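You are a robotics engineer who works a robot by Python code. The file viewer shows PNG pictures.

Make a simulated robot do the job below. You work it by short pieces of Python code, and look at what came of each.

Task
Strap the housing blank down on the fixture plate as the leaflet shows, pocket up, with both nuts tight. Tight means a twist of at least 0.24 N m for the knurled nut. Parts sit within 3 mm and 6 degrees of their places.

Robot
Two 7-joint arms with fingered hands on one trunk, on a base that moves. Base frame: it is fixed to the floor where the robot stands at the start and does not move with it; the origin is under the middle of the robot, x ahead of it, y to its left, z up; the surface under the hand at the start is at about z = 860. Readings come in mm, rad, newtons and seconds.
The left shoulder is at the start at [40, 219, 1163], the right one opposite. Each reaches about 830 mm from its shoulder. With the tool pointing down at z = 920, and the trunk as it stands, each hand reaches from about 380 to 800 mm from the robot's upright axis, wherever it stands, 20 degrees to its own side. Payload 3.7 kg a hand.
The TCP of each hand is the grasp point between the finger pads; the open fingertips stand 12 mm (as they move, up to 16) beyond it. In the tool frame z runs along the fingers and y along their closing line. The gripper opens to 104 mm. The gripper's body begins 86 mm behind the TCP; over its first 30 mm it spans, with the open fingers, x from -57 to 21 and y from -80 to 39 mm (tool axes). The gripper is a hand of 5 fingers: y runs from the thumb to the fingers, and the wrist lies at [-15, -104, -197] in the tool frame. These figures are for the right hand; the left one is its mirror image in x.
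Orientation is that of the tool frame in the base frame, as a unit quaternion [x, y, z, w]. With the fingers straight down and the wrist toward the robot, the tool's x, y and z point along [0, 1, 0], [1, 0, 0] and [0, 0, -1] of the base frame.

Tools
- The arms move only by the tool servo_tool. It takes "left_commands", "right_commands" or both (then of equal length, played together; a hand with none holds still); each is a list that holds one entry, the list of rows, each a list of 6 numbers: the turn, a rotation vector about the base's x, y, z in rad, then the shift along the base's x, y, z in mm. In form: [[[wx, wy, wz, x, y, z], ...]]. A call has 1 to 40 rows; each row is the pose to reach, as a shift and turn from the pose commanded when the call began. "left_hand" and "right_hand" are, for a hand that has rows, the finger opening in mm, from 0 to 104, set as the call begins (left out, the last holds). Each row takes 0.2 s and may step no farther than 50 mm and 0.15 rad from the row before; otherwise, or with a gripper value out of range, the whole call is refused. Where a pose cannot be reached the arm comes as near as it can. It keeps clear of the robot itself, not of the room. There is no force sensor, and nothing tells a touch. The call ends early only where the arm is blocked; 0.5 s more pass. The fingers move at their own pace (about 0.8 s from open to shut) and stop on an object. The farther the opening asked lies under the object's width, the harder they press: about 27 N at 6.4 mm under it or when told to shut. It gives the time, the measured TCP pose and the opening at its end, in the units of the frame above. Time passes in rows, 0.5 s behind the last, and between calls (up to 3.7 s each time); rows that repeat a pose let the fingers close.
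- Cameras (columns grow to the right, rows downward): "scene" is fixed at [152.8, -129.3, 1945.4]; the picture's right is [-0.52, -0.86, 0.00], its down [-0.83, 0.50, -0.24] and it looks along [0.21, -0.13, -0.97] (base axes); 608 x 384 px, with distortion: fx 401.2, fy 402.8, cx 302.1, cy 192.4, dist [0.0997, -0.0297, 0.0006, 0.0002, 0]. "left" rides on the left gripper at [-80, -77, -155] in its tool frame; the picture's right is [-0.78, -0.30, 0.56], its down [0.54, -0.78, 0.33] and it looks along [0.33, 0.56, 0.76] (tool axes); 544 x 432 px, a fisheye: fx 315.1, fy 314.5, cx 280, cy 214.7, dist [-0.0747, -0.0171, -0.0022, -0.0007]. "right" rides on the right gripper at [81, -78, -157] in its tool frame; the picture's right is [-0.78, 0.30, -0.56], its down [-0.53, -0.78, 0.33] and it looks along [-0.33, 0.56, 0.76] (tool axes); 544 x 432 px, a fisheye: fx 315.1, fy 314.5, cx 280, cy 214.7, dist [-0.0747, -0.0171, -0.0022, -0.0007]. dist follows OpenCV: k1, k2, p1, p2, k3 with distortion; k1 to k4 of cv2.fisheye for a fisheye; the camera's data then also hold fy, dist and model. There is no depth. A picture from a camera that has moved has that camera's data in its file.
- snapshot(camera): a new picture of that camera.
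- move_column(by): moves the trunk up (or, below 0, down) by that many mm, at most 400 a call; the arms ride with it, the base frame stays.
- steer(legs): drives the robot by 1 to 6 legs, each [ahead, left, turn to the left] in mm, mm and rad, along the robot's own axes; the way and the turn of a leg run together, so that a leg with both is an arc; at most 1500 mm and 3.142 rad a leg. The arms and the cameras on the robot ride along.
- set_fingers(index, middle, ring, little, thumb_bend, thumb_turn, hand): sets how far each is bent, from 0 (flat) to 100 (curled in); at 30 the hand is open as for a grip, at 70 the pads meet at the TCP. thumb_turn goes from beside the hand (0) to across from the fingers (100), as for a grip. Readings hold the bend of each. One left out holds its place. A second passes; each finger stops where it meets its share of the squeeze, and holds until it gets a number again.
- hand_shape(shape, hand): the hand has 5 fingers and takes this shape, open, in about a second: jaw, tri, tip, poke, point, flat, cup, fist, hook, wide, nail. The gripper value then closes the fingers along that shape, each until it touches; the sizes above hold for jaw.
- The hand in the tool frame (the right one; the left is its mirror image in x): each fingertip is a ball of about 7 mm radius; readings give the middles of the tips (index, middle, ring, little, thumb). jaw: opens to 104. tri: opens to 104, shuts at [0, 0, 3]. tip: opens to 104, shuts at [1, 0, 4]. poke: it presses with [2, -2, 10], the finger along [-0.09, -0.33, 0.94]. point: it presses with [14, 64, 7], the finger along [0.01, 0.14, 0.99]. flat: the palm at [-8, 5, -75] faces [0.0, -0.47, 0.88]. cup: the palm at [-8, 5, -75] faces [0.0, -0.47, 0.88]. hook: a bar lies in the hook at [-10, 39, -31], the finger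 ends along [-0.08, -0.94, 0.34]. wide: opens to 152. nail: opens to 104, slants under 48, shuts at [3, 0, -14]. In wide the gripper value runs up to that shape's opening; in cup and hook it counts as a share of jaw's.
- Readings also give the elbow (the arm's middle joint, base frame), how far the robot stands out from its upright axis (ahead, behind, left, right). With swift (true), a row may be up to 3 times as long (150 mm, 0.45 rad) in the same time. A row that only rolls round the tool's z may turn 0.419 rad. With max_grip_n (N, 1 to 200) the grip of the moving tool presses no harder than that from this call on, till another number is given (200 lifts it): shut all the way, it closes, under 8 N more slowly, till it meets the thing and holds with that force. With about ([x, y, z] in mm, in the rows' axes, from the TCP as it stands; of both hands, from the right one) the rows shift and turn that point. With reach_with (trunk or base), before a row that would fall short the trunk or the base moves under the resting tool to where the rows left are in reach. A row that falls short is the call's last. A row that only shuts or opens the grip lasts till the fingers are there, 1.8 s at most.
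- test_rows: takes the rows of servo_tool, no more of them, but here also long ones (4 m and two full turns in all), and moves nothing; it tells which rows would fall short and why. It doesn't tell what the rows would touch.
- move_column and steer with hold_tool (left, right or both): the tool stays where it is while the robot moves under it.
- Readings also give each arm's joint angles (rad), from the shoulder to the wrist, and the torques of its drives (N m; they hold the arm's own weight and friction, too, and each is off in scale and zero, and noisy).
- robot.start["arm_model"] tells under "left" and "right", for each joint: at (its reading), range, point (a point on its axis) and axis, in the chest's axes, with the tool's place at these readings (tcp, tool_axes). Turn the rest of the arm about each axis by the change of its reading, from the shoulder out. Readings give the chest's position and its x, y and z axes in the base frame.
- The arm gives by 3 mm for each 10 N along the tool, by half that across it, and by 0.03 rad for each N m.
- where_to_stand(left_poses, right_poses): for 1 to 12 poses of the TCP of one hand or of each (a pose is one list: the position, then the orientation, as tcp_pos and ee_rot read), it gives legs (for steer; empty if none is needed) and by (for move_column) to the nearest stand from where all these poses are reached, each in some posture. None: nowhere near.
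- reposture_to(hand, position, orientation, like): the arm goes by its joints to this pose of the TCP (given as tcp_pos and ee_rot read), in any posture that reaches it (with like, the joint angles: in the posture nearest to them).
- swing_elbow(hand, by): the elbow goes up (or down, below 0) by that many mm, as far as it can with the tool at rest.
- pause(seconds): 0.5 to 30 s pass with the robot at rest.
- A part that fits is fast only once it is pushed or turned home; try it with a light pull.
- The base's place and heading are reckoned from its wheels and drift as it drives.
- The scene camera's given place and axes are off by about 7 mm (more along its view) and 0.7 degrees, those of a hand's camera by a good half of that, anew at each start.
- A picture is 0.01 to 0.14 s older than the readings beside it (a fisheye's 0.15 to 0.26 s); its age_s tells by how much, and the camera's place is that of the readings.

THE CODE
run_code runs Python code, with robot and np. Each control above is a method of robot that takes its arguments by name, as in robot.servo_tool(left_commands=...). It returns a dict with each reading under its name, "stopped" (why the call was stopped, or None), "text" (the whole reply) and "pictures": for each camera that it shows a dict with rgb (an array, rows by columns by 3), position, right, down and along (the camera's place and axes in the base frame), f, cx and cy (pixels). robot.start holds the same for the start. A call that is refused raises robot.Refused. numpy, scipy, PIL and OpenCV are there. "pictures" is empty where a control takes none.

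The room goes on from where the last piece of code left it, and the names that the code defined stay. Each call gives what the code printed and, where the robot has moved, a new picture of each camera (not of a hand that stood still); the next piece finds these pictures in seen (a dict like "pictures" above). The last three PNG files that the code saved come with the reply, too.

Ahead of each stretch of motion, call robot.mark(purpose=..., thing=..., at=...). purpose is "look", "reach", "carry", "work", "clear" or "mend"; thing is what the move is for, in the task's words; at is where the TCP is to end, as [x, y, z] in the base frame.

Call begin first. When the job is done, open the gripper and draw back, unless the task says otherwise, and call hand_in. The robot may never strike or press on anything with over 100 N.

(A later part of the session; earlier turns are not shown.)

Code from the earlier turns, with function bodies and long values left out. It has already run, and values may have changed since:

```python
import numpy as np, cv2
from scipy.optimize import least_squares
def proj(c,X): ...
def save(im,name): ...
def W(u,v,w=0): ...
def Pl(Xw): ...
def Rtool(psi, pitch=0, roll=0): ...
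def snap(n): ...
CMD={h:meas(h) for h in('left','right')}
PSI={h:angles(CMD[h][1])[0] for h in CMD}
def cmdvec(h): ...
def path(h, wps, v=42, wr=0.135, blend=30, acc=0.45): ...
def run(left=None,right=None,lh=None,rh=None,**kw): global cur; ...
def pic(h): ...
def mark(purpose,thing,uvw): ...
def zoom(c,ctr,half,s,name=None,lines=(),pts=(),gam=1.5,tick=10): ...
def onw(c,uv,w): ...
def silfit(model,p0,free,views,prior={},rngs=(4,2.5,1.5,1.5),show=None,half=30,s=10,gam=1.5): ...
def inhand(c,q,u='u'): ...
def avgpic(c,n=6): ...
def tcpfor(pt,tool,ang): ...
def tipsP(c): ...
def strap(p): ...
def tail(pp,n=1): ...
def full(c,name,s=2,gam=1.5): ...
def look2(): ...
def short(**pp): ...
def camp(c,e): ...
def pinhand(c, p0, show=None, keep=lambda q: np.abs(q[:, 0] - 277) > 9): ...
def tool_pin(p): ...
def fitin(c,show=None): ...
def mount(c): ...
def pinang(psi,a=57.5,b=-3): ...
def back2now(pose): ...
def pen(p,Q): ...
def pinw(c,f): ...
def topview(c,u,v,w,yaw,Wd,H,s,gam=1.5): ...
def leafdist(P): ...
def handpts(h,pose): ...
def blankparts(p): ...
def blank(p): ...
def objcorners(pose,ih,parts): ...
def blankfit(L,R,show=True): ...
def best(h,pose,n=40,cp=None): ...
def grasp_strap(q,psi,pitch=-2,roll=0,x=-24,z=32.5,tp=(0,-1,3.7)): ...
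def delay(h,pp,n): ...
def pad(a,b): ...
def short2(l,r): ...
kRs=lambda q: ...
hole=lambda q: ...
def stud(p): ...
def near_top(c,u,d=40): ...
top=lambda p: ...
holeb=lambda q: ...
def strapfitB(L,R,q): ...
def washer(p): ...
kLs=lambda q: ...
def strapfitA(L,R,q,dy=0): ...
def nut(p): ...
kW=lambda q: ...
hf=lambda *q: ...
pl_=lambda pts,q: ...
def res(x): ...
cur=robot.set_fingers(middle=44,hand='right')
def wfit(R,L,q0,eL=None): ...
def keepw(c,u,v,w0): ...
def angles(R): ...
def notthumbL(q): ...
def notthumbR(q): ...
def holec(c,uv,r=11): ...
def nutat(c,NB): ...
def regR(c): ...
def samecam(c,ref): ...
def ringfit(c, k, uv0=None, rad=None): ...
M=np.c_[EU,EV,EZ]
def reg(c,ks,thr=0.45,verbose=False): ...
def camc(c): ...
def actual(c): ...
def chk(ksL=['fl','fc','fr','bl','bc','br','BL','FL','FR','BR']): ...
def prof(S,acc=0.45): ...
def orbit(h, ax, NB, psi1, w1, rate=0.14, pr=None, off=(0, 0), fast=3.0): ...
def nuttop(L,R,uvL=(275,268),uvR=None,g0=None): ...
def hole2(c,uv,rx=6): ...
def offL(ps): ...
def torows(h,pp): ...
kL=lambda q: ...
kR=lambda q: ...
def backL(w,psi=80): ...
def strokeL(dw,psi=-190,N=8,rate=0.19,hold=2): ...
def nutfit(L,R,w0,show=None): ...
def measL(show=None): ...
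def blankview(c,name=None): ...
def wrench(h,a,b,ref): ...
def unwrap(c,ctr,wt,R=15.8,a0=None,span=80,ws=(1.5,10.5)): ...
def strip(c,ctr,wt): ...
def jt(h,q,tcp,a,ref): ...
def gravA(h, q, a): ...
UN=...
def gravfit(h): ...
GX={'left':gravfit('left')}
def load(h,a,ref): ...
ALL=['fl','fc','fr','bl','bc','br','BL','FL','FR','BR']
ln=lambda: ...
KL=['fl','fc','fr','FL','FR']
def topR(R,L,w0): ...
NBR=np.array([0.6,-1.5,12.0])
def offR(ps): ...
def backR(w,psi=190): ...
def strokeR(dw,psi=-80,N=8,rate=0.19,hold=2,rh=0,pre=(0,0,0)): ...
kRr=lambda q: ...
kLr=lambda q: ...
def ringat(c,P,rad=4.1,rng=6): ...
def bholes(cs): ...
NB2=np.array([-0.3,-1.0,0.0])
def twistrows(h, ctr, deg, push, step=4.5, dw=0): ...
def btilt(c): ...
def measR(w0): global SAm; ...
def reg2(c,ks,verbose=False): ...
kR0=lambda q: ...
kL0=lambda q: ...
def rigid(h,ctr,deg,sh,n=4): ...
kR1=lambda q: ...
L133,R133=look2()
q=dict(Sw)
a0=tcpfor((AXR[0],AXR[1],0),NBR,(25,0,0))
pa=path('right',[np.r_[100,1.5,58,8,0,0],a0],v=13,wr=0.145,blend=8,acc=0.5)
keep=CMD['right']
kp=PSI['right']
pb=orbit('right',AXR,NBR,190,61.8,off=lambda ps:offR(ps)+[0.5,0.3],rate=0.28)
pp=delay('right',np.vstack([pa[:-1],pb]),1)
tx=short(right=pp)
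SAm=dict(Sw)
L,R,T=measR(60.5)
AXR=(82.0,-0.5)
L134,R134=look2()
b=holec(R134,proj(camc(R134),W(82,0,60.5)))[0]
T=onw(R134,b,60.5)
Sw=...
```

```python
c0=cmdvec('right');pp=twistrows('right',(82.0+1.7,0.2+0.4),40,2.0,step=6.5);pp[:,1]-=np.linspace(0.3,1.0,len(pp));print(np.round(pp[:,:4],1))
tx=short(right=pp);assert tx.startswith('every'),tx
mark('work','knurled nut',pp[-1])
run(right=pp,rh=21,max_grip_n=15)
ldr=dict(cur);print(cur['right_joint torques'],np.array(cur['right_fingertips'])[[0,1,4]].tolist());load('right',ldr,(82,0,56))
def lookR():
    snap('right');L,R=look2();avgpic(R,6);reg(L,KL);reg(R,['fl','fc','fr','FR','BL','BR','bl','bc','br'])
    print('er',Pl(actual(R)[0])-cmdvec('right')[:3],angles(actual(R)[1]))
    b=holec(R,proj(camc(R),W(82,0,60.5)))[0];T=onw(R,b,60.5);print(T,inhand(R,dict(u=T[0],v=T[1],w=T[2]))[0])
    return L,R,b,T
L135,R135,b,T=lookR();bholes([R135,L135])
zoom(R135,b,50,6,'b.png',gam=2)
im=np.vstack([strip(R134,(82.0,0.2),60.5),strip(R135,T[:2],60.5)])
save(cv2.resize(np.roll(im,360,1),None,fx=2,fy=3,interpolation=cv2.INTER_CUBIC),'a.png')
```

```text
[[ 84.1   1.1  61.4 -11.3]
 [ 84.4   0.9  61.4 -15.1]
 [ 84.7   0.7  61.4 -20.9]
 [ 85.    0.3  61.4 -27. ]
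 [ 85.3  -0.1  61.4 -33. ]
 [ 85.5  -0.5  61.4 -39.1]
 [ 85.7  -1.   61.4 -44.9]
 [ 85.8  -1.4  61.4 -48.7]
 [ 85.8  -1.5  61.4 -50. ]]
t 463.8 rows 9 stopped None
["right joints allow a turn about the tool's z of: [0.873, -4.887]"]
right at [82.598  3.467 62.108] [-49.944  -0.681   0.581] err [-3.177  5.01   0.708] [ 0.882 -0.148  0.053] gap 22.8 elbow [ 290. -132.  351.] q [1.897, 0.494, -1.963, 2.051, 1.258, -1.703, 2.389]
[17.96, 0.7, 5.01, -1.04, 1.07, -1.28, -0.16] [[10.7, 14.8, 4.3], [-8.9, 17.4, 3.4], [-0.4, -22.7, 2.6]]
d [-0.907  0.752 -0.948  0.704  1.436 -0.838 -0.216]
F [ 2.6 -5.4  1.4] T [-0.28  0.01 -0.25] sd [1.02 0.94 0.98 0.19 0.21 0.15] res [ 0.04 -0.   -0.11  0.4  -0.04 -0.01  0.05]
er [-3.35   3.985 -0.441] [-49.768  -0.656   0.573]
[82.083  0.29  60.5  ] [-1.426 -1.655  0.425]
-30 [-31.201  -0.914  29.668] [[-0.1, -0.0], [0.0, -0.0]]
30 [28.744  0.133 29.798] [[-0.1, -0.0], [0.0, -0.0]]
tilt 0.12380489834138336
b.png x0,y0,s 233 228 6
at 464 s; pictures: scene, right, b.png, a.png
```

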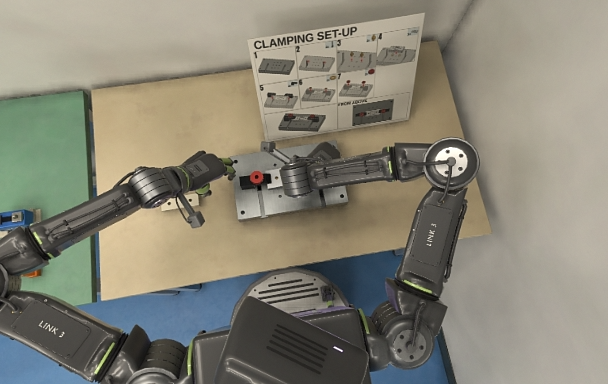

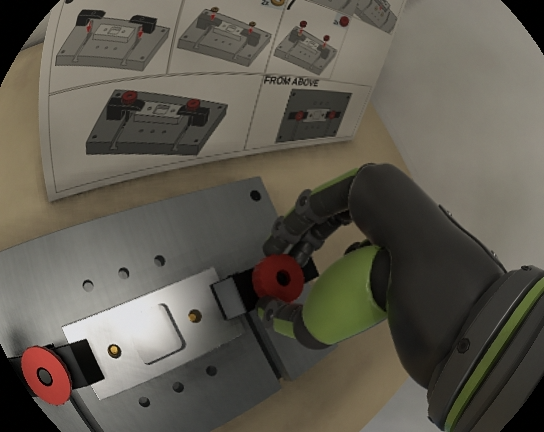

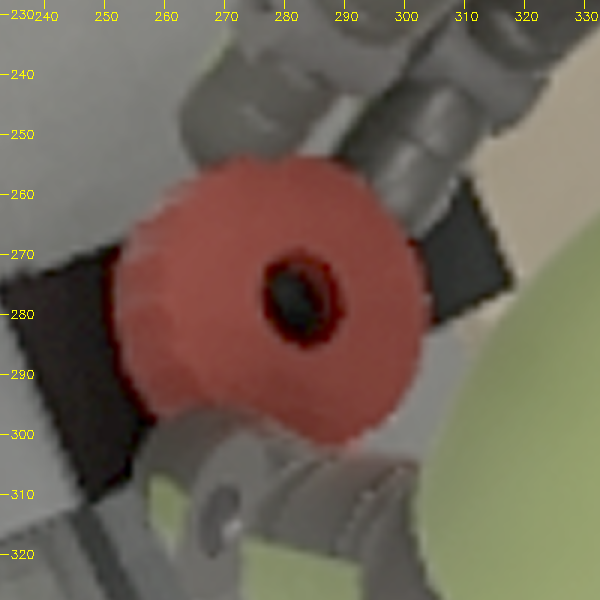

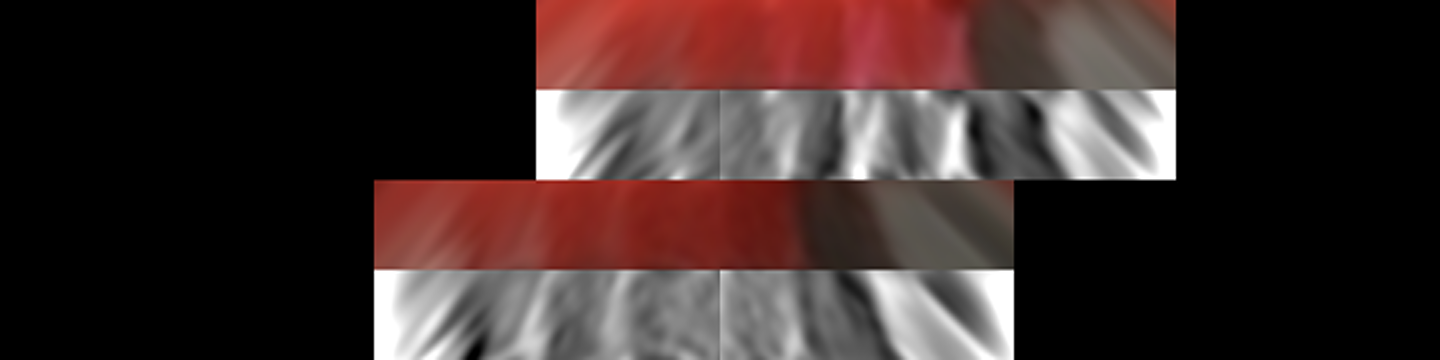

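```python
c0=cmdvec('right');c1=c0.copy();c1[:2]+=[-1,1.5]
mark('work','knurled nut',c1)
run(right=[(c0+c1)/2,c1],rh=45)
unr=dict(cur);wrench('right',ldr,unr,(82,0,56));UN['right'].append((unr['right_joint angles'],unr['right_joint torques']))
AXR=(82.1,0.2)
pr=orbit('right',AXR,NBR,125,61.6,off=lambda ps:offR(ps)+[0.3,0.2],rate=0.28)
AXL=(-81.0,0.5)
tg=tcpfor((AXL[0],AXL[1],61.2),NB2,(-58,-1,0));tg[:2]+=[-1.7,-0.3]
pl=delay('left',path('left',[np.r_[tg[:2],98,-58,-1,0],dict(p=tg,v=12)],v=22,blend=18),3)
a_,b_=pad(pl,pr)
print([round(min(np.linalg.norm(x-y) for x in handpts('left',i).values() for y in handpts('right',j).values())) for i,j in zip(a_,b_)])
tx=short2(pl,pr);print(tx);assert tx[0].startswith('every')
robot.mark(purpose='reach',thing='knurled nut',at=[float(x) for x in W(*tg[:3])])
run(left=tail(a_),right=tail(b_))
un5=dict(cur)
for h in('left','right'):UN[h].append((un5[h+'_joint angles'],un5[h+'_joint torques']))
L136,R136=look2();avgpic(L136,6);avgpic(R136,6);reg(L136,['fl','fc','fr','FL','FR'],verbose=True);reg(R136,ALL,verbose=True)
def nutin(c,u0):
    b=holec(c,proj(camc(c),W(u0,0.3,60.5)))[0];T=onw(c,b,60.5);ih=inhand(c,dict(u=T[0],v=T[1],w=T[2]))[0]
    print(c['name'],'nut',T,'in hand',ih,'er',Pl(actual(c)[0])-cmdvec(c['name'])[:3],'ang',angles(actual(c)[1]),c['tips'][[0,1,4]].tolist());return b,T,ih
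bL,TL,ihL=nutin(L136,-81);bR,TR,ihR=nutin(R136,82)
full(L136,'a.png');full(R136,'b.png')
```

```text
t 465.5 rows 2 stopped None
["right joints allow a turn about the tool's z of: [0.873, -4.887]"]
right at [83.127  0.354 61.308] [-50.06   -0.113  -0.019] err [-1.648  0.398 -0.092] [ 0.058 -0.099 -0.06 ] gap 45.1 elbow [ 287. -130.  353.] q [1.894, 0.492, -1.962, 2.044, 1.274, -1.709, 2.382]
F [ 2.6 -6.7  1.8] T [-0.07  0.01 -0.18] sd [1.02 0.94 0.98 0.19 0.21 0.15] res [ 0.13 -0.08 -0.1   0.1  -0.01  0.    0.01]
[120, 122, 135, 155, 172, 162, 131, 104, 89, 88, 90, 78, 73, 72]
['every row is in reach']
t 469.7 rows 15 stopped None
["left joints allow a turn about the tool's z of: [0.0, -3.142]", "right joints allow a turn about the tool's z of: [4.363, -1.92]"]
left at [-81.434   2.169  61.708] [-58.036  -1.026  -0.102] err [0.577 1.184 0.491] [-0.073 -0.076 -0.036] gap 47.7 elbow [-439. -140.  363.] q [1.963, 0.559, -2.075, 1.965, 1.464, -0.565, 0.492]
right at [80.845  0.457 61.008] [124.851  -0.227  -0.028] err [-1.135  0.026 -0.592] [-0.107  0.203 -0.149] gap 45.3 elbow [ 347. -158.  290.] q [1.674, 0.71, -1.751, 1.489, 2.311, -1.396, -1.515]
left [ 0.026 -0.    -0.112] [-0.895 -1.456  0.085] {'fl': [0.1, -0.1], 'fc': [0.0, -0.1], 'fr': [-0.0, 0.1], 'FL': [-0.1, 0.0], 'FR': [0.1, 0.0]}
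right [ 0.03  -0.03  -0.035] [ 1.821 -1.686 -0.261] {'fr': [0.3, -0.1], 'FL': [0.0, 0.1], 'FR': [-0.2, 0.2], 'BR': [-0.0, -0.1]}
left nut [-81.314   0.454  60.5  ] in hand [ 0.784 -1.669  0.499] er [ 2.52  -0.314 -0.186] ang [-57.999  -1.022  -0.175] [[-8.6, 31.1, 4.1], [9.1, 30.7, 4.2], [-0.4, -32.1, 2.7]]
right nut [81.482  0.79  60.5  ] in hand [-0.311 -0.511  0.438] er [-0.736 -0.187 -0.66 ] ang [124.97   -0.303   0.03 ] [[8.7, 29.5, 4.7], [-9.4, 29.9, 3.9], [0.1, -30.9, 3.0]]
at 470 s; pictures: scene, right, left, a.png, b.png
```

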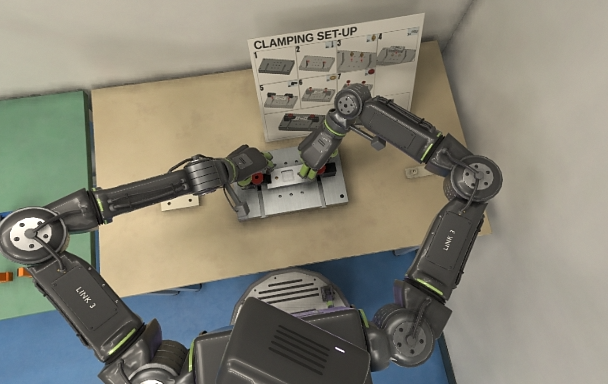

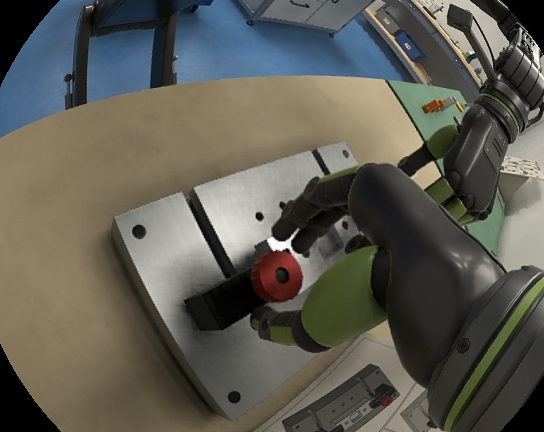

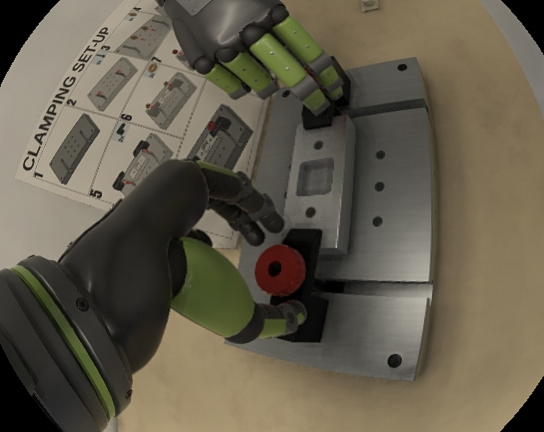

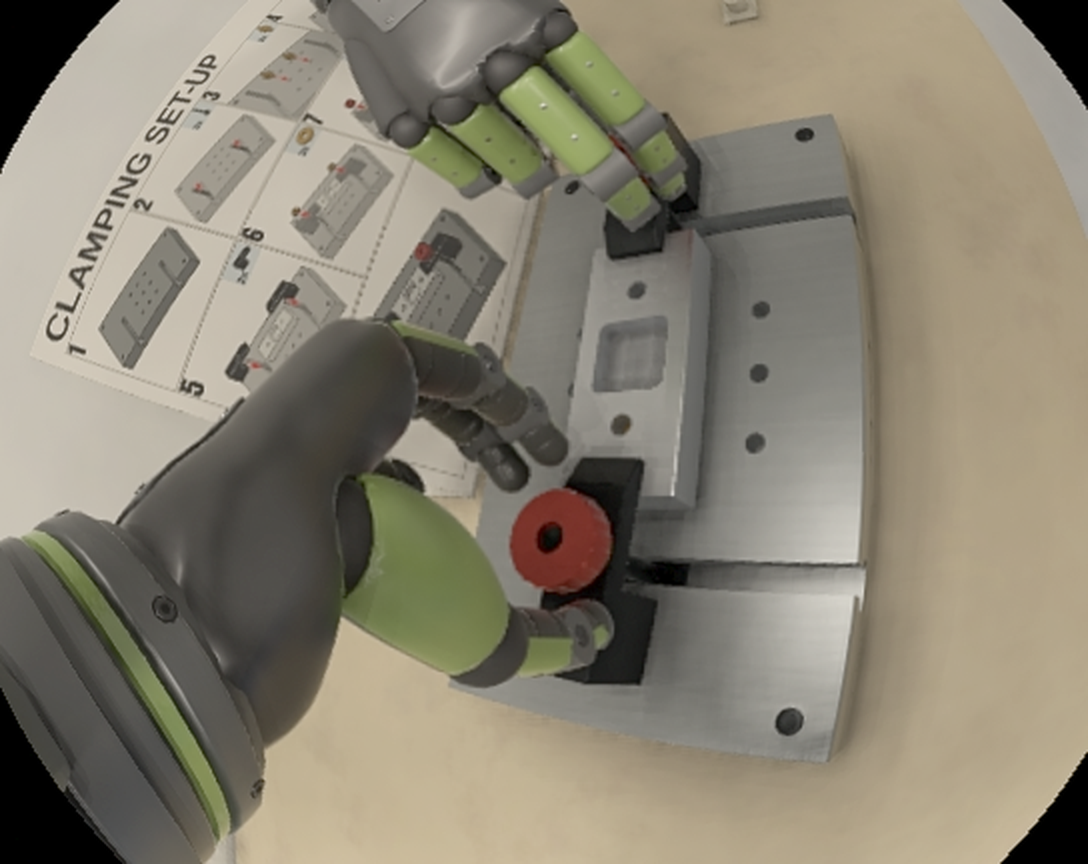

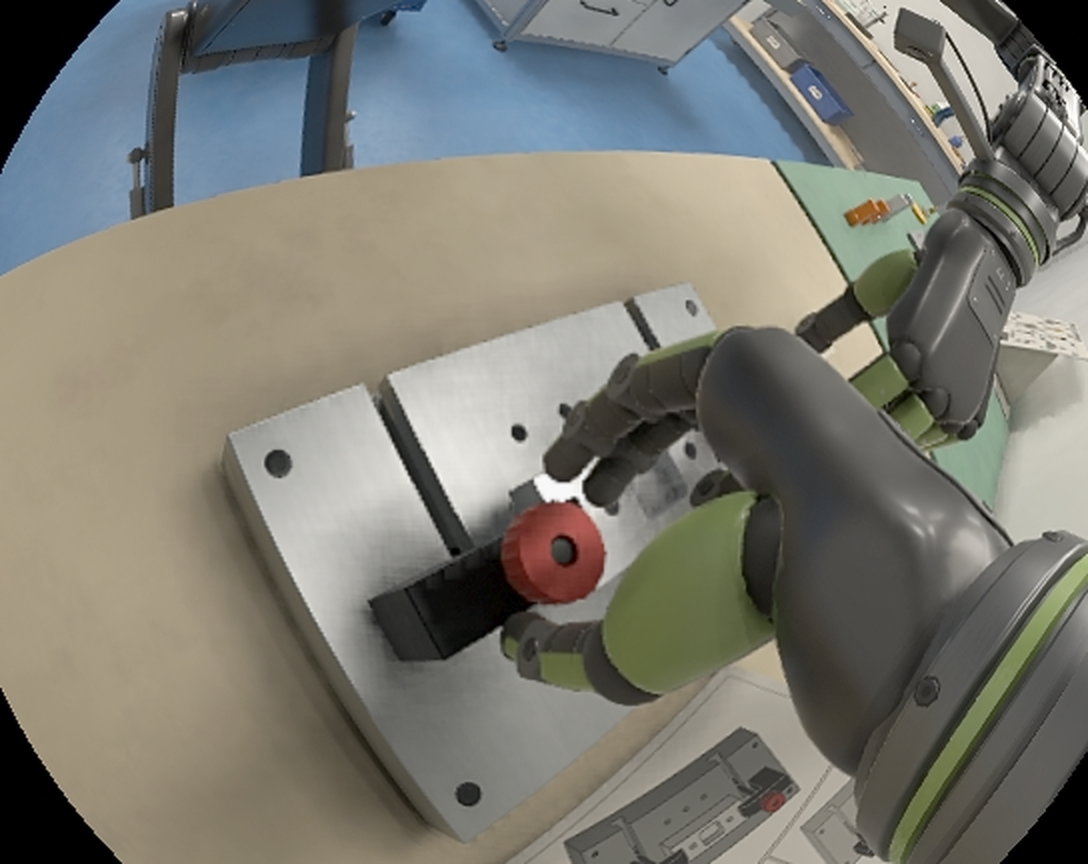

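```python
pp=delay('left',twistrows('left',(-81.3-2.3,0.45+0.2),35,1.5,step=6),3);print(np.round(pp[2:,:4],1))
tx=short(left=pp);assert tx.startswith('every'),tx
mark('work','knurled nut',pp[-1])
run(left=pp,lh=21,max_grip_n=15)
ld5=dict(cur);GX['left']=gravfit('left');load('left',ld5,(-81.3,0,56))
snap('left');L137=pic('left');avgpic(L137,6);reg(L137,['fl','fc','fr','FL','FR','BL'])
bL,TL,ihL=nutin(L137,-81)
def btilt2(c,ref={-30:(-31.25,-0.9),30:(28.7,0.1)}):
    for u in(-30,30):
        uv=ringat(c,W(*ref[u],30),rng=3);cc=camc(c)
        so=least_squares(lambda x:proj(cc,W(*ref[u],x[0]))-uv,[30.]);print(u,round(so.x[0],2),np.round(so.fun,1))
btilt2(L136);btilt2(L137)
zoom(L137,bL,50,6,'b.png',gam=2)
im=np.vstack([strip(L136,(-81.3,0.45),60.5),strip(L137,TL[:2],60.5)])
save(cv2.resize(np.roll(im,200,1),None,fx=2,fy=3,interpolation=cv2.INTER_CUBIC),'a.png')
```

```text
[[-82.    1.   61.2 -58. ]
 [-82.    0.9  61.2 -59.1]
 [-81.9   0.7  61.2 -62.3]
 [-81.8   0.3  61.2 -67.4]
 [-81.8  -0.   61.2 -72.8]
 [-81.8  -0.4  61.2 -78.2]
 [-81.9  -0.8  61.2 -83.6]
 [-82.   -1.2  61.2 -88.7]
 [-82.1  -1.4  61.2 -91.9]
 [-82.2  -1.5  61.2 -93. ]]
t 473.0 rows 12 stopped None
["left joints allow a turn about the tool's z of: [2.443, -0.524]"]
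left at [-82.372   4.38   61.708] [-91.768  -1.214   0.357] err [-0.187  5.865  0.491] [ 0.348 -0.229  1.231] gap 24.7 elbow [-441. -126.  310.] q [1.735, 0.578, -1.817, 1.716, 2.075, -0.822, -0.668]
[ 1.407  1.328  0.382 -0.001  0.443 -0.498 -0.008  0.114 -0.079  0.001  0.034 -0.032 -0.121] 
res [[ 0.124  0.328  0.009  0.053 -0.1    0.212  0.036]
 [-0.117  0.058  0.162 -0.207 -0.129 -0.106  0.014]
 [-0.1    0.016 -0.203  0.029  0.092 -0.083 -0.038]
 [ 0.267  0.156 -0.025  0.172  0.138  0.104  0.034]
 [-0.438 -0.513  0.022  0.052  0.133 -0.009 -0.075]
 [ 0.265 -0.053  0.038 -0.099 -0.135 -0.117  0.033]]
d [-1.789 -2.351  0.007  3.548  1.449 -1.787  0.11 ]
F [-1.4 -9.1  2.2] T [-0.2  0.2 -0.5] sd [0.96 1.01 0.85 0.21 0.2  0.18] res [ 0.56  0.54 -0.46  0.42  0.01  0.07 -0.03]
left nut [-81.388   0.416  60.5  ] in hand [-3.868 -0.017  0.518] er [ 0.843  5.769 -0.192] ang [-90.629  -1.521   0.102] [[-10.1, 21.6, 4.3], [10.7, 14.7, 2.7], [-5.4, -21.0, 2.5]]
-30 29.7 [ 0. -0.]
30 29.61 [ 0.1 -0.1]
-30 29.6 [-0.1  0.2]
30 29.44 [ 0.1 -0.1]
b.png x0,y0,s 229 213 6
at 473 s; pictures: scene, left, b.png, a.png
```

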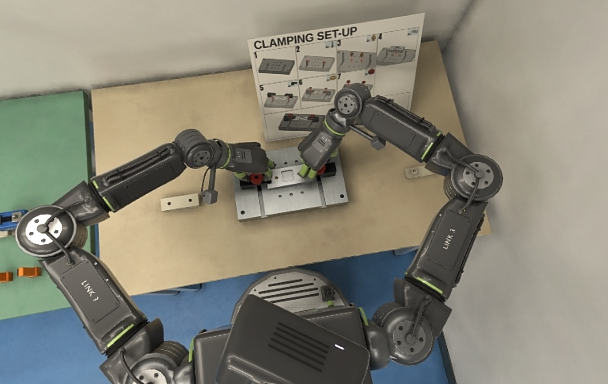

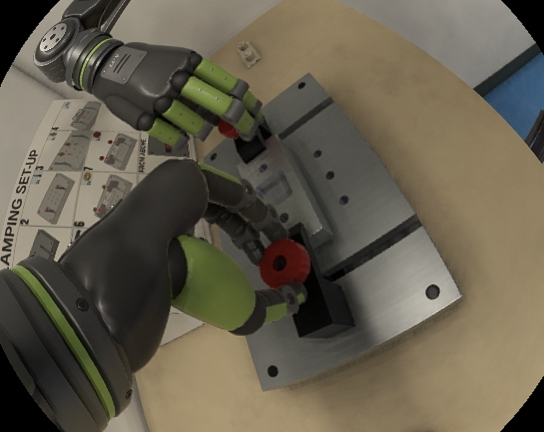

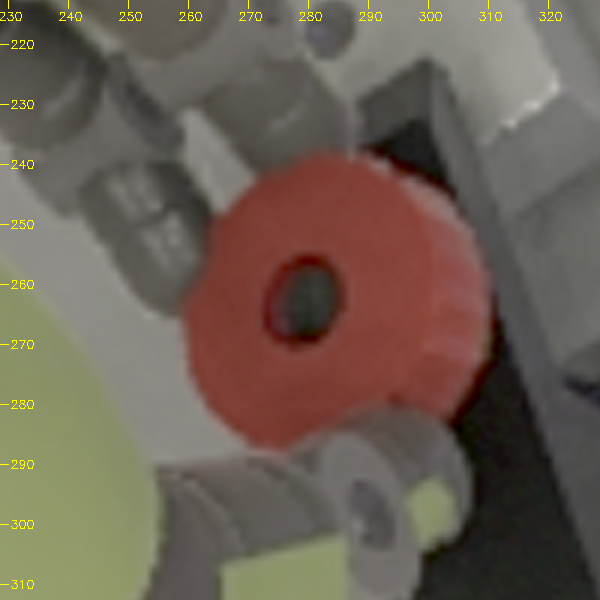

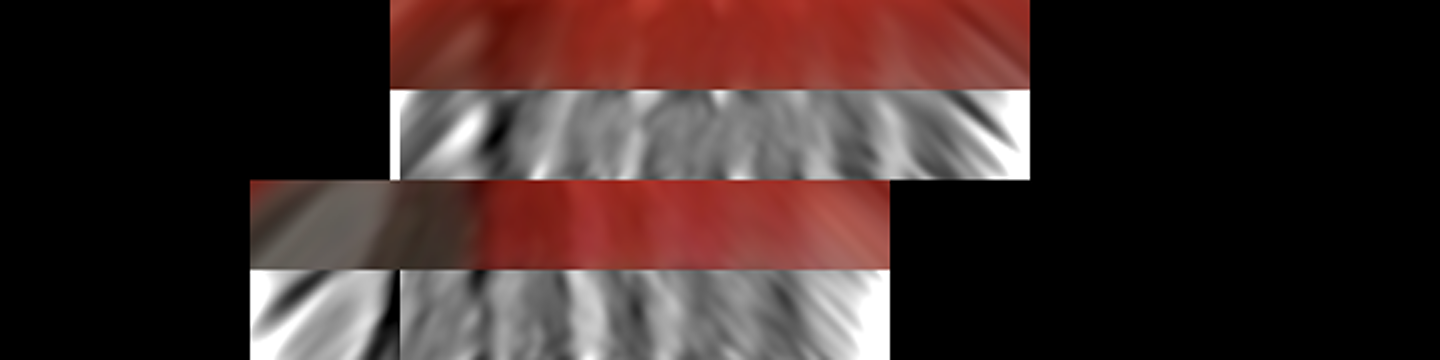

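```python
c0=cmdvec('left');c1=c0.copy();c1[:2]=[-81.4,-0.8]
mark('work','knurled nut',c1)
run(left=[(c0+c1)/2,c1],lh=40)
un6=dict(cur);wrench('left',ld5,un6,(-81.3,0,56));UN['left'].append((un6['left_joint angles'],un6['left_joint torques']))
print(un6['right_joint torques'],un5['right_joint torques'])
snap('left');L138,R138=look2();avgpic(L138,8);avgpic(R138,8);reg(L138,['fl','fc','fr','FL','FR','BL']);reg(R138,['fr','FL','FR','BR'])
bL,TL,ihL=nutin(L138,-81);bR,TR,ihR=nutin(R138,82)
erl=Pl(actual(L138)[0])-cmdvec('left')[:3];err_=Pl(actual(R138)[0])-cmdvec('right')[:3]
pl=delay('left',twistrows('left',TL[:2]-erl[:2],20,3.0),3)
prr=twistrows('right',TR[:2]-err_[:2],24,3.0)
xa=(M.T@Rtool(PSI['right'],0,0))[:2,0];prr[:,:2]+=-xa*1.0
pr=np.vstack([[np.r_[cmdvec('right')[:2]-xa*1.0,cmdvec('right')[2:]]]]*3+[prr])
a_,b_=pad(pl,pr);print(np.round(a_[:,:4],1),np.round(b_[:,:4],1),short2(a_,b_))
print([round(min(np.linalg.norm(x-y) for x in handpts('left',i).values() for y in handpts('right',j).values())) for i,j in zip(a_,b_)])
```

```text
t 474.5 rows 2 stopped None
["left joints allow a turn about the tool's z of: [2.443, -0.524]"]
left at [-81.514  -0.746  59.008] [-92.943  -1.215  -0.215] err [-0.114  0.054 -2.209] [-0.226 -0.204  0.058] gap 38.9 elbow [-440. -129.  306.] q [1.724, 0.571, -1.812, 1.709, 2.089, -0.841, -0.688]
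F [-2.3 -9.3  2.4] T [-0.21  0.08 -0.49] sd [0.96 1.01 0.85 0.21 0.2  0.18] res [ 0.37  0.37 -0.24  0.41 -0.02  0.04  0.  ]
[22.2, 0.59, 7.72, -1.72, 0.79, 0.07, 0.02] [22.05, 0.65, 7.44, -1.41, 0.73, 0.05, -0.02]
left nut [-81.149   0.365  60.5  ] in hand [ 2.3   -0.732 -0.822] er [ 0.885 -1.172 -1.517] ang [-92.831  -1.121  -0.217] [[-8.6, 27.1, 4.0], [8.9, 26.7, 3.8], [0.7, -27.9, 3.5]]
right nut [81.479  0.598 60.5  ] in hand [ 0.065 -1.132  0.483] er [-1.464 -0.427 -0.611] ang [124.989  -0.317   0.066] [[8.7, 29.5, 4.7], [-9.4, 29.9, 3.9], [0.1, -30.9, 3.0]]
[[ -81.4   -0.8   61.2  -93. ]
 [ -81.4   -0.8   61.2  -93. ]
 [ -81.4   -0.8   61.2  -93. ]
 [ -81.4   -0.9   61.2  -93.9]
 [ -81.6   -1.4   61.2  -96.7]
 [ -81.9   -2.    61.2 -100.9]
 [ -82.4   -2.6   61.2 -105.1]
 [ -82.9   -3.2   61.2 -109.3]
 [ -83.3   -3.5   61.2 -112.1]
 [ -83.4   -3.6   61.2 -113. ]
 [ -83.4   -3.6   61.2 -113. ]] [[ 81.4   1.3  61.6 125. ]
 [ 81.4   1.3  61.6 125. ]
 [ 81.4   1.3  61.6 125. ]
 [ 81.3   1.4  61.6 124.1]
 [ 81.1   1.7  61.6 121.4]
 [ 80.9   2.2  61.6 117.3]
 [ 80.7   2.8  61.6 113. ]
 [ 80.6   3.5  61.6 108.8]
 [ 80.6   4.1  61.6 104.6]
 [ 80.7   4.5  61.6 101.9]
 [ 80.7   4.6  61.6 101. ]] ['every row is in reach']
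[76, 76, 76, 75, 73, 70, 69, 70, 72, 74, 75]
at 475 s; pictures: scene, left
```

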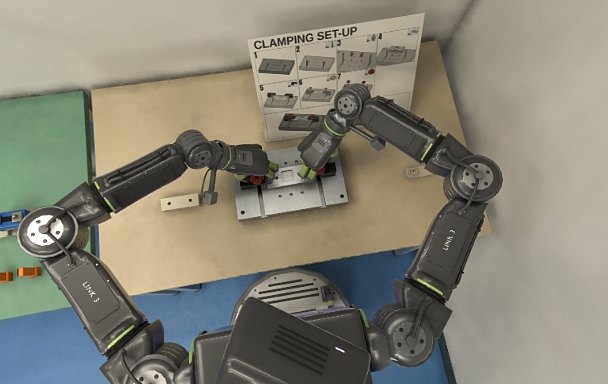

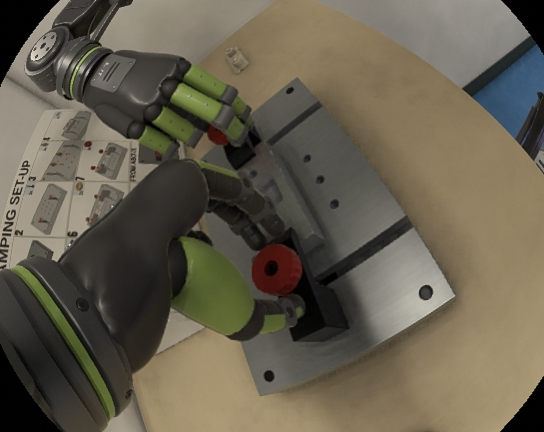

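```python
robot.mark(purpose='work',thing='knurled nuts',at=[float(x) for x in W(*b_[-1,:3])])
run(left=a_,right=b_,lh=20,rh=20,max_grip_n=200)
ld7=dict(cur)
for h in('left','right'):GX[h]=gravfit(h)
print('left');load('left',ld7,(-81.3,0.4,56));print('right');load('right',ld7,(82,0.3,56))
snap('left');L139,R139=look2();avgpic(L139,8);avgpic(R139,8);reg(L139,['fl','fc','fr','FL','FR','BL']);reg(R139,['fl','fc','fr','FL','FR','BR'])
bL,TL2,ihL=nutin(L139,-81);bR,TR2,ihR=nutin(R139,82)
save(np.hstack([zoom(L139,bL,50,6,gam=2),zoom(R139,bR,50,6,gam=2)]),'b.png')
im=np.vstack([np.roll(strip(c,T[:2],60.5),s,1) for c,T,s in((L137,(-81.39,0.42),200),(L138,TL,200),(L139,TL2,200),(R138,TR,0),(R139,TR2,0))])
save(cv2.resize(im,None,fx=2,fy=3,interpolation=cv2.INTER_CUBIC),'a.png')
```

```text
t 477.2 rows 11 stopped None
["left joints allow a turn about the tool's z of: [2.094, -0.873]", "right joints allow a turn about the tool's z of: [3.84, -2.269]"]
left at [-81.232  -2.349  60.408] [-112.216   -1.021   -0.092] err [ 2.178  1.288 -0.809] [-0.093  0.016  0.784] gap 24.4 elbow [-417. -111.  280.] q [1.628, 0.499, -1.695, 1.543, 2.199, -1.105, -1.082]
right at [80.234  3.219 59.808] [101.311   0.      0.   ] err [-0.442 -1.419 -1.792] [0.    0.    0.311] gap 23.9 elbow [ 375. -179.  293.] q [1.7, 0.833, -1.784, 1.658, 2.227, -1.117, -1.138]
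[ 1.403  1.541  0.19  -0.019  0.66  -0.709 -0.118  0.021 -0.099  0.02   0.028 -0.025 -0.111] 
res [[ 0.067  0.266  0.036  0.052 -0.099  0.211  0.038]
 [-0.155 -0.014  0.197 -0.218 -0.146 -0.1    0.017]
 [-0.119 -0.062 -0.149  0.029  0.078 -0.064 -0.037]
 [ 0.249  0.077  0.029  0.175  0.13   0.122  0.036]
 [-0.456 -0.591  0.074  0.056  0.127  0.008 -0.071]
 [ 0.229 -0.127  0.074 -0.11  -0.153 -0.112  0.035]
 [ 0.193  0.45  -0.257  0.015  0.062 -0.064 -0.017]]
[ 3.105  1.452  1.165 -0.199 -0.559  0.241  1.777  0.581 -1.3   -0.548  0.089  0.064  0.047] 
res [[ 0.623  0.219 -0.08  -0.077  0.113  0.001  0.005]
 [ 0.275  0.317  0.4    0.042 -0.086 -0.121 -0.049]
 [-0.657 -0.094 -0.064 -0.127 -0.109  0.029 -0.021]
 [ 0.177 -0.141  0.164 -0.286 -0.047  0.019  0.003]
 [ 0.141  0.024 -0.436 -0.284  0.098  0.013  0.006]
 [ 0.045  0.236  0.146  0.537  0.027 -0.008 -0.001]
 [-0.731 -0.602 -0.077  0.217  0.001  0.064  0.056]]
left
d [ 0.162 -1.252  0.471  1.285  0.424 -0.515 -0.128]
F [ 0.4 -2.5  1.6] T [ 0.04  0.15 -0.35] sd [0.9  1.04 0.79 0.21 0.19 0.16] res [ 0.    0.24 -0.11 -0.02  0.03  0.01 -0.03]
right
d [ 0.056  0.014  0.74  -0.846  0.184  0.833  0.126]
F [-1.7  2.3 -0.1] T [-0.08  0.19 -0.27] sd [0.83 1.08 0.82 0.22 0.18 0.16] res [ 0.32 -0.19 -0.08  0.17 -0.03  0.    0.03]
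left nut [-81.548   0.064  60.5  ] in hand [ 3.077 -1.351 -0.949] er [ 1.956  0.335 -1.642] ang [-112.353   -1.008   -0.006] [[-7.7, 16.6, 4.5], [10.1, 18.1, 2.9], [-4.1, -21.8, 3.1]]
right nut [81.46   0.435 60.5  ] in hand [ 2.596  0.21  -0.168] er [ 0.48  -1.617 -1.269] ang [101.346  -0.019   0.017] [[9.4, 19.9, 2.5], [-9.0, 18.5, 2.4], [-2.1, -20.0, 2.7]]
at 477 s; pictures: scene, right, left, b.png, a.png
```

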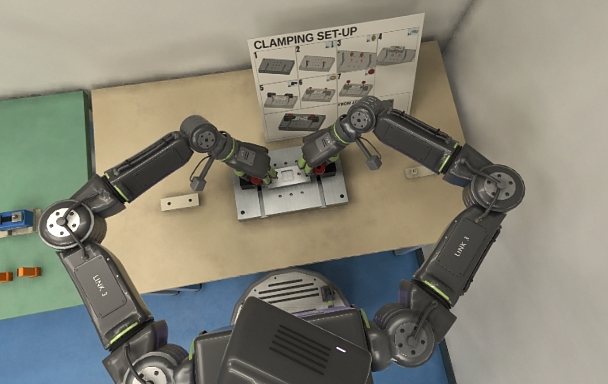

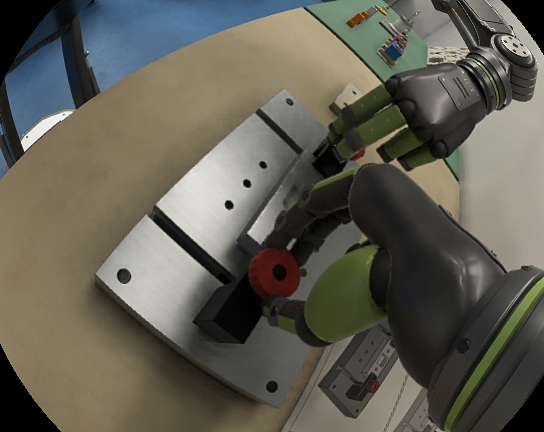

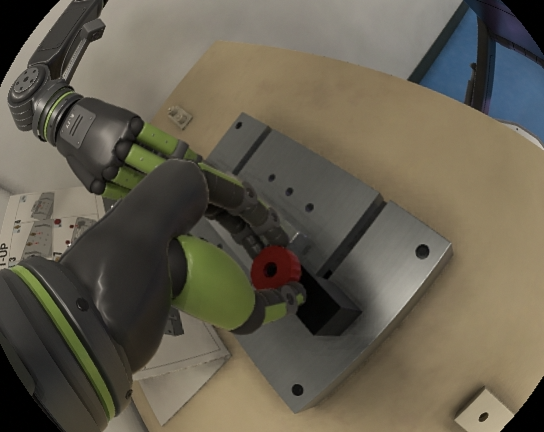

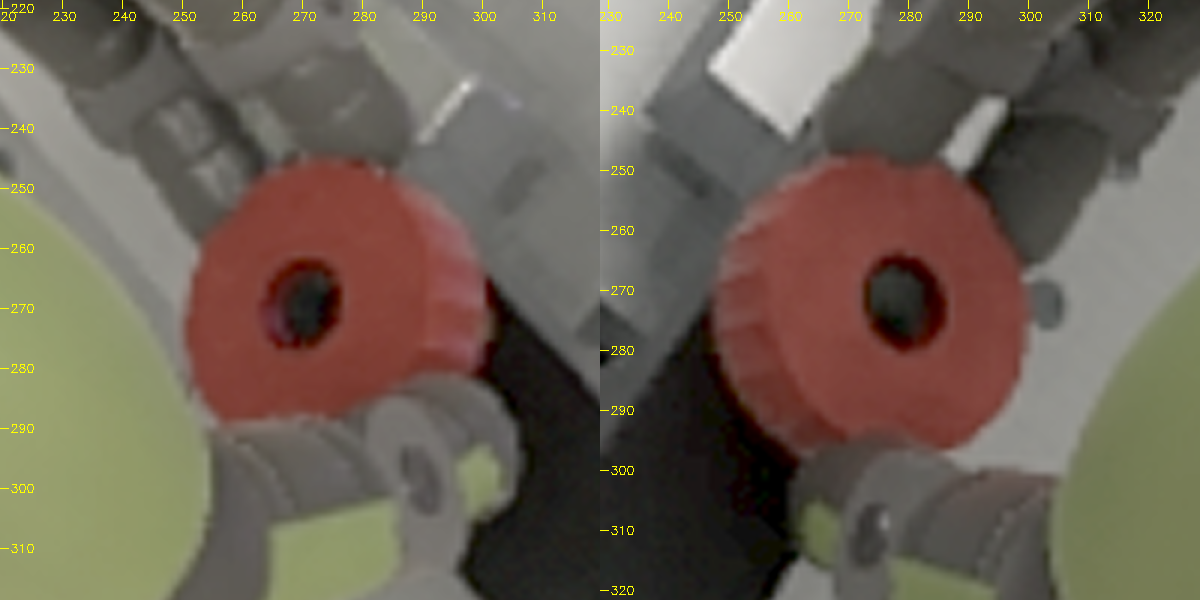

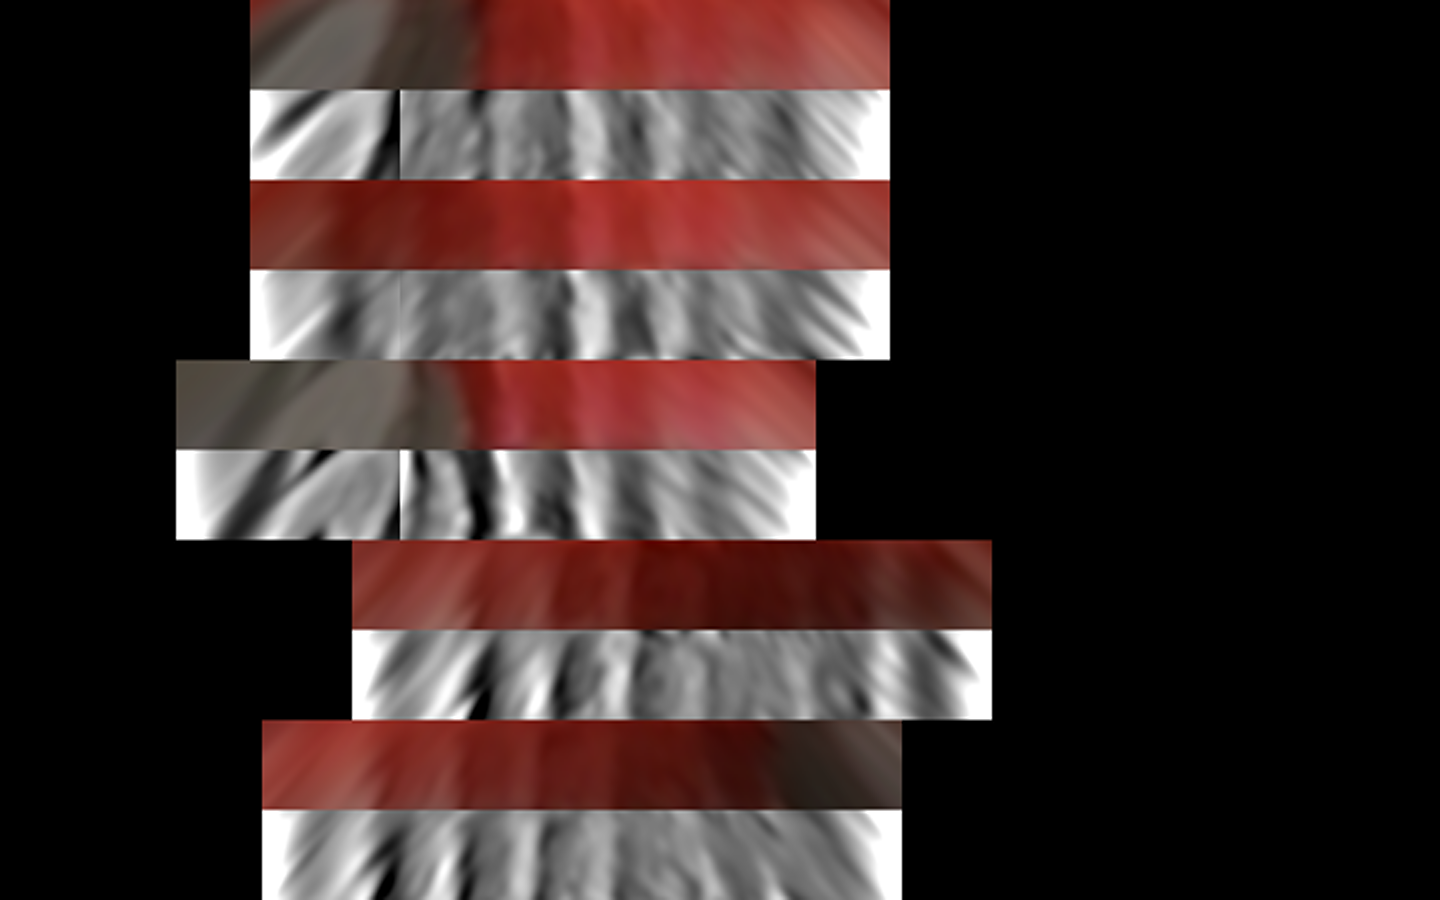

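```python
pr=twistrows('right',(81.5+1.0,0.4+0.4),15,0.5);print(np.round(pr[:,:4],1))
c0=cmdvec('left');c1=c0.copy();c1[:2]=[-82.0,-0.5]
pl=np.array([c0+(c1-c0)*min(1,(i+1)/3) for i in range(len(pr))])
mark('work','knurled nut',pr[-1])
run(left=pl,right=pr,lh=48)
ld8=dict(cur);print('left, same pose');wrench('left',ld7,ld8,(-81.3,0.4,56));print('right');load('right',ld8,(82,0.3,56))
snap('right');R140=pic('right');avgpic(R140,8);reg(R140,['fl','fc','fr','FL','FR','BR'])
bR,TR3,ihR=nutin(R140,82)
zoom(R140,bR,50,6,'b.png',gam=2)
im=np.vstack([strip(c,(81.5,0.5),60.5) for c in(R138,R139,R140)])
save(cv2.resize(im,None,fx=2,fy=3,interpolation=cv2.INTER_CUBIC),'a.png')
```

```text
[[ 80.7   4.7  61.6 100.1]
 [ 80.9   4.9  61.6  97.5]
 [ 81.2   5.1  61.6  93.5]
 [ 81.5   5.3  61.6  89.5]
 [ 81.7   5.4  61.6  86.9]
 [ 81.8   5.5  61.6  86. ]]
t 479.7 rows 6 stopped None
["left joints allow a turn about the tool's z of: [2.094, -0.873]", "right joints allow a turn about the tool's z of: [3.316, -2.443]"]
left at [-81.772  -0.629  60.508] [-112.94    -0.957   -0.235] err [ 0.228 -0.129 -0.709] [-0.199  0.131  0.06 ] gap 48.0 elbow [-416. -116.  282.] q [1.627, 0.489, -1.688, 1.524, 2.208, -1.124, -1.098]
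right at [82.175  5.444 61.008] [86.587  0.024  0.112] err [ 0.409 -0.034 -0.592] [-0.113 -0.017  0.587] gap 23.9 elbow [ 391. -200.  303.] q [1.735, 0.899, -1.822, 1.768, 2.119, -0.953, -0.85]
left, same pose
F [ 1.1 -2.4  1.5] T [-0.03  0.21 -0.43] sd [0.9  1.04 0.79 0.21 0.19 0.16] res [-0.2   0.48  0.03  0.15  0.01  0.02 -0.03]
right
d [-0.298  0.43   0.411  0.372  0.409  0.249  0.427]
F [-1.  -1.5  0.6] T [ 0.11  0.07 -0.51] sd [0.87 1.07 0.85 0.21 0.19 0.17] res [ 0.32 -0.37 -0.2  -0.18  0.01 -0.01  0.  ]
right nut [81.453  0.395 60.5  ] in hand [4.723 0.434 0.097] er [ 0.403 -0.395 -1.01 ] ang [86.567 -0.011  0.088] [[8.7, 19.9, 4.4], [-10.7, 16.0, 1.7], [-0.7, -20.1, 2.1]]
b.png x0,y0,s 226 220 6
at 480 s; pictures: scene, right, left, b.png, a.png
```

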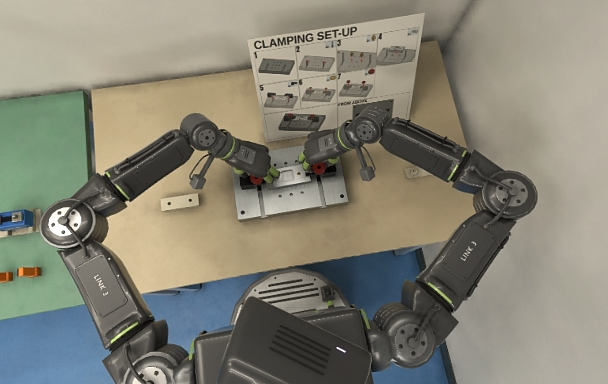

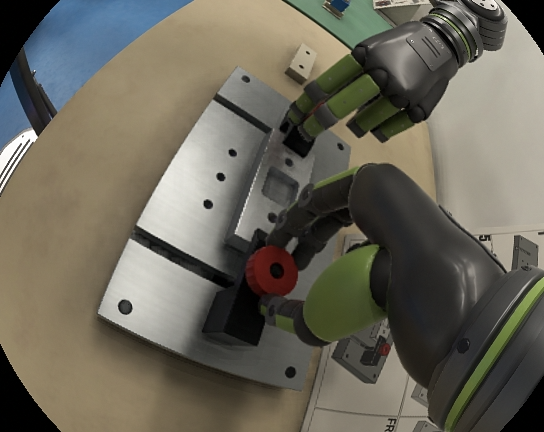

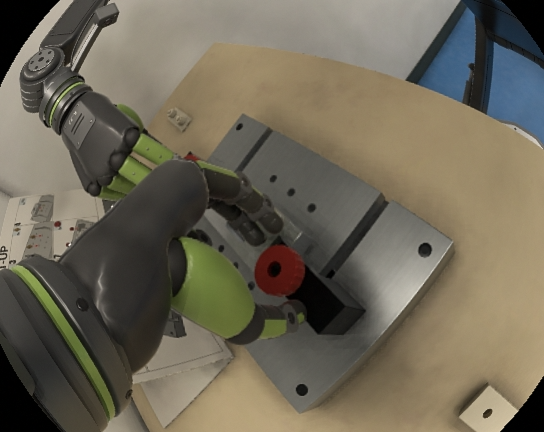

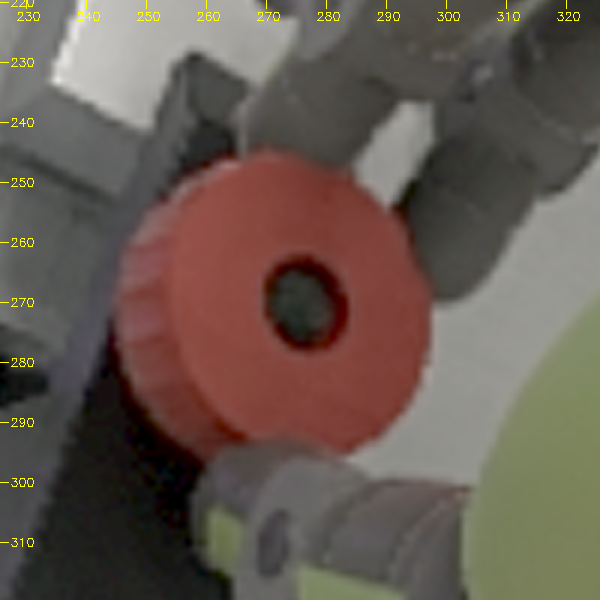

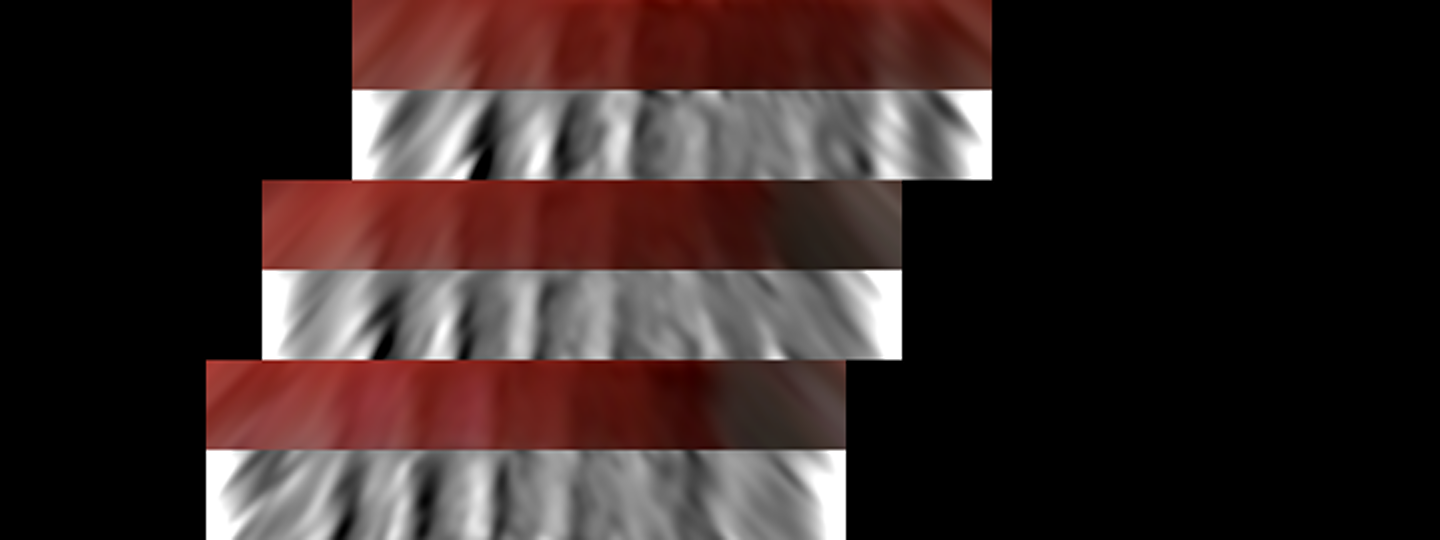

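```python
c0=cmdvec('right');c1=c0.copy();c1[:2]=[81.6,2.0]
mark('clear','knurled nut',c1)
run(right=[(c0+c1)/2,c1],rh=48)
un9=dict(cur);wrench('right',ld8,un9,(82,0.3,56))
l0=cmdvec('left');r0=cmdvec('right')
pl=tail(path('left',[dict(p=l0+[0,0,45,0,0,0],v=18),(-190,-25,125,-62,-1,0)],v=30,blend=22))
pr=tail(path('right',[dict(p=r0+[0,0,45,0,0,0],v=18),(190,-25,125,62,0,0)],v=30,blend=22))
a_,b_=pad(pl,pr);print(len(a_),short2(a_,b_))
print([round(min(np.linalg.norm(x-y) for x in handpts('left',i).values() for y in handpts('right',j).values())) for i,j in zip(a_,b_)])
snap('right');L141,R141=look2();avgpic(L141,8);avgpic(R141,8);reg(L141,['fl','fc','fr','FL','FR','BL']);reg(R141,['fl','fc','fr','FL','FR','BR'])
im=np.vstack([np.roll(strip(c,T[:2],60.5),s,1) for c,T,s in((L139,TL2,200),(L141,(-81.3,0.3),200),(R140,(81.5,0.5),0),(R141,(81.5,0.5),0))])
save(cv2.resize(im,None,fx=2,fy=3,interpolation=cv2.INTER_CUBIC),'a.png')
```

```text
t 480.7 rows 2 stopped None
["right joints allow a turn about the tool's z of: [3.316, -2.618]"]
right at [82.387  3.174 61.008] [85.891  0.025  0.112] err [ 0.787  1.174 -0.592] [-0.113 -0.017 -0.109] gap 48.0 elbow [ 390. -202.  302.] q [1.782, 0.904, -1.868, 1.785, 2.14, -0.934, -0.841]
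F [-1.2 -2.1  0.7] T [ 0.3  -0.05 -0.69] sd [0.87 1.07 0.85 0.21 0.19 0.17] res [-0.22 -0.45  0.04 -0.54  0.05 -0.04 -0.02]
12 ['every row is in reach']
[82, 81, 85, 122, 169, 213, 248, 270, 286, 297, 301, 301]
at 481 s; pictures: scene, right, a.png
```

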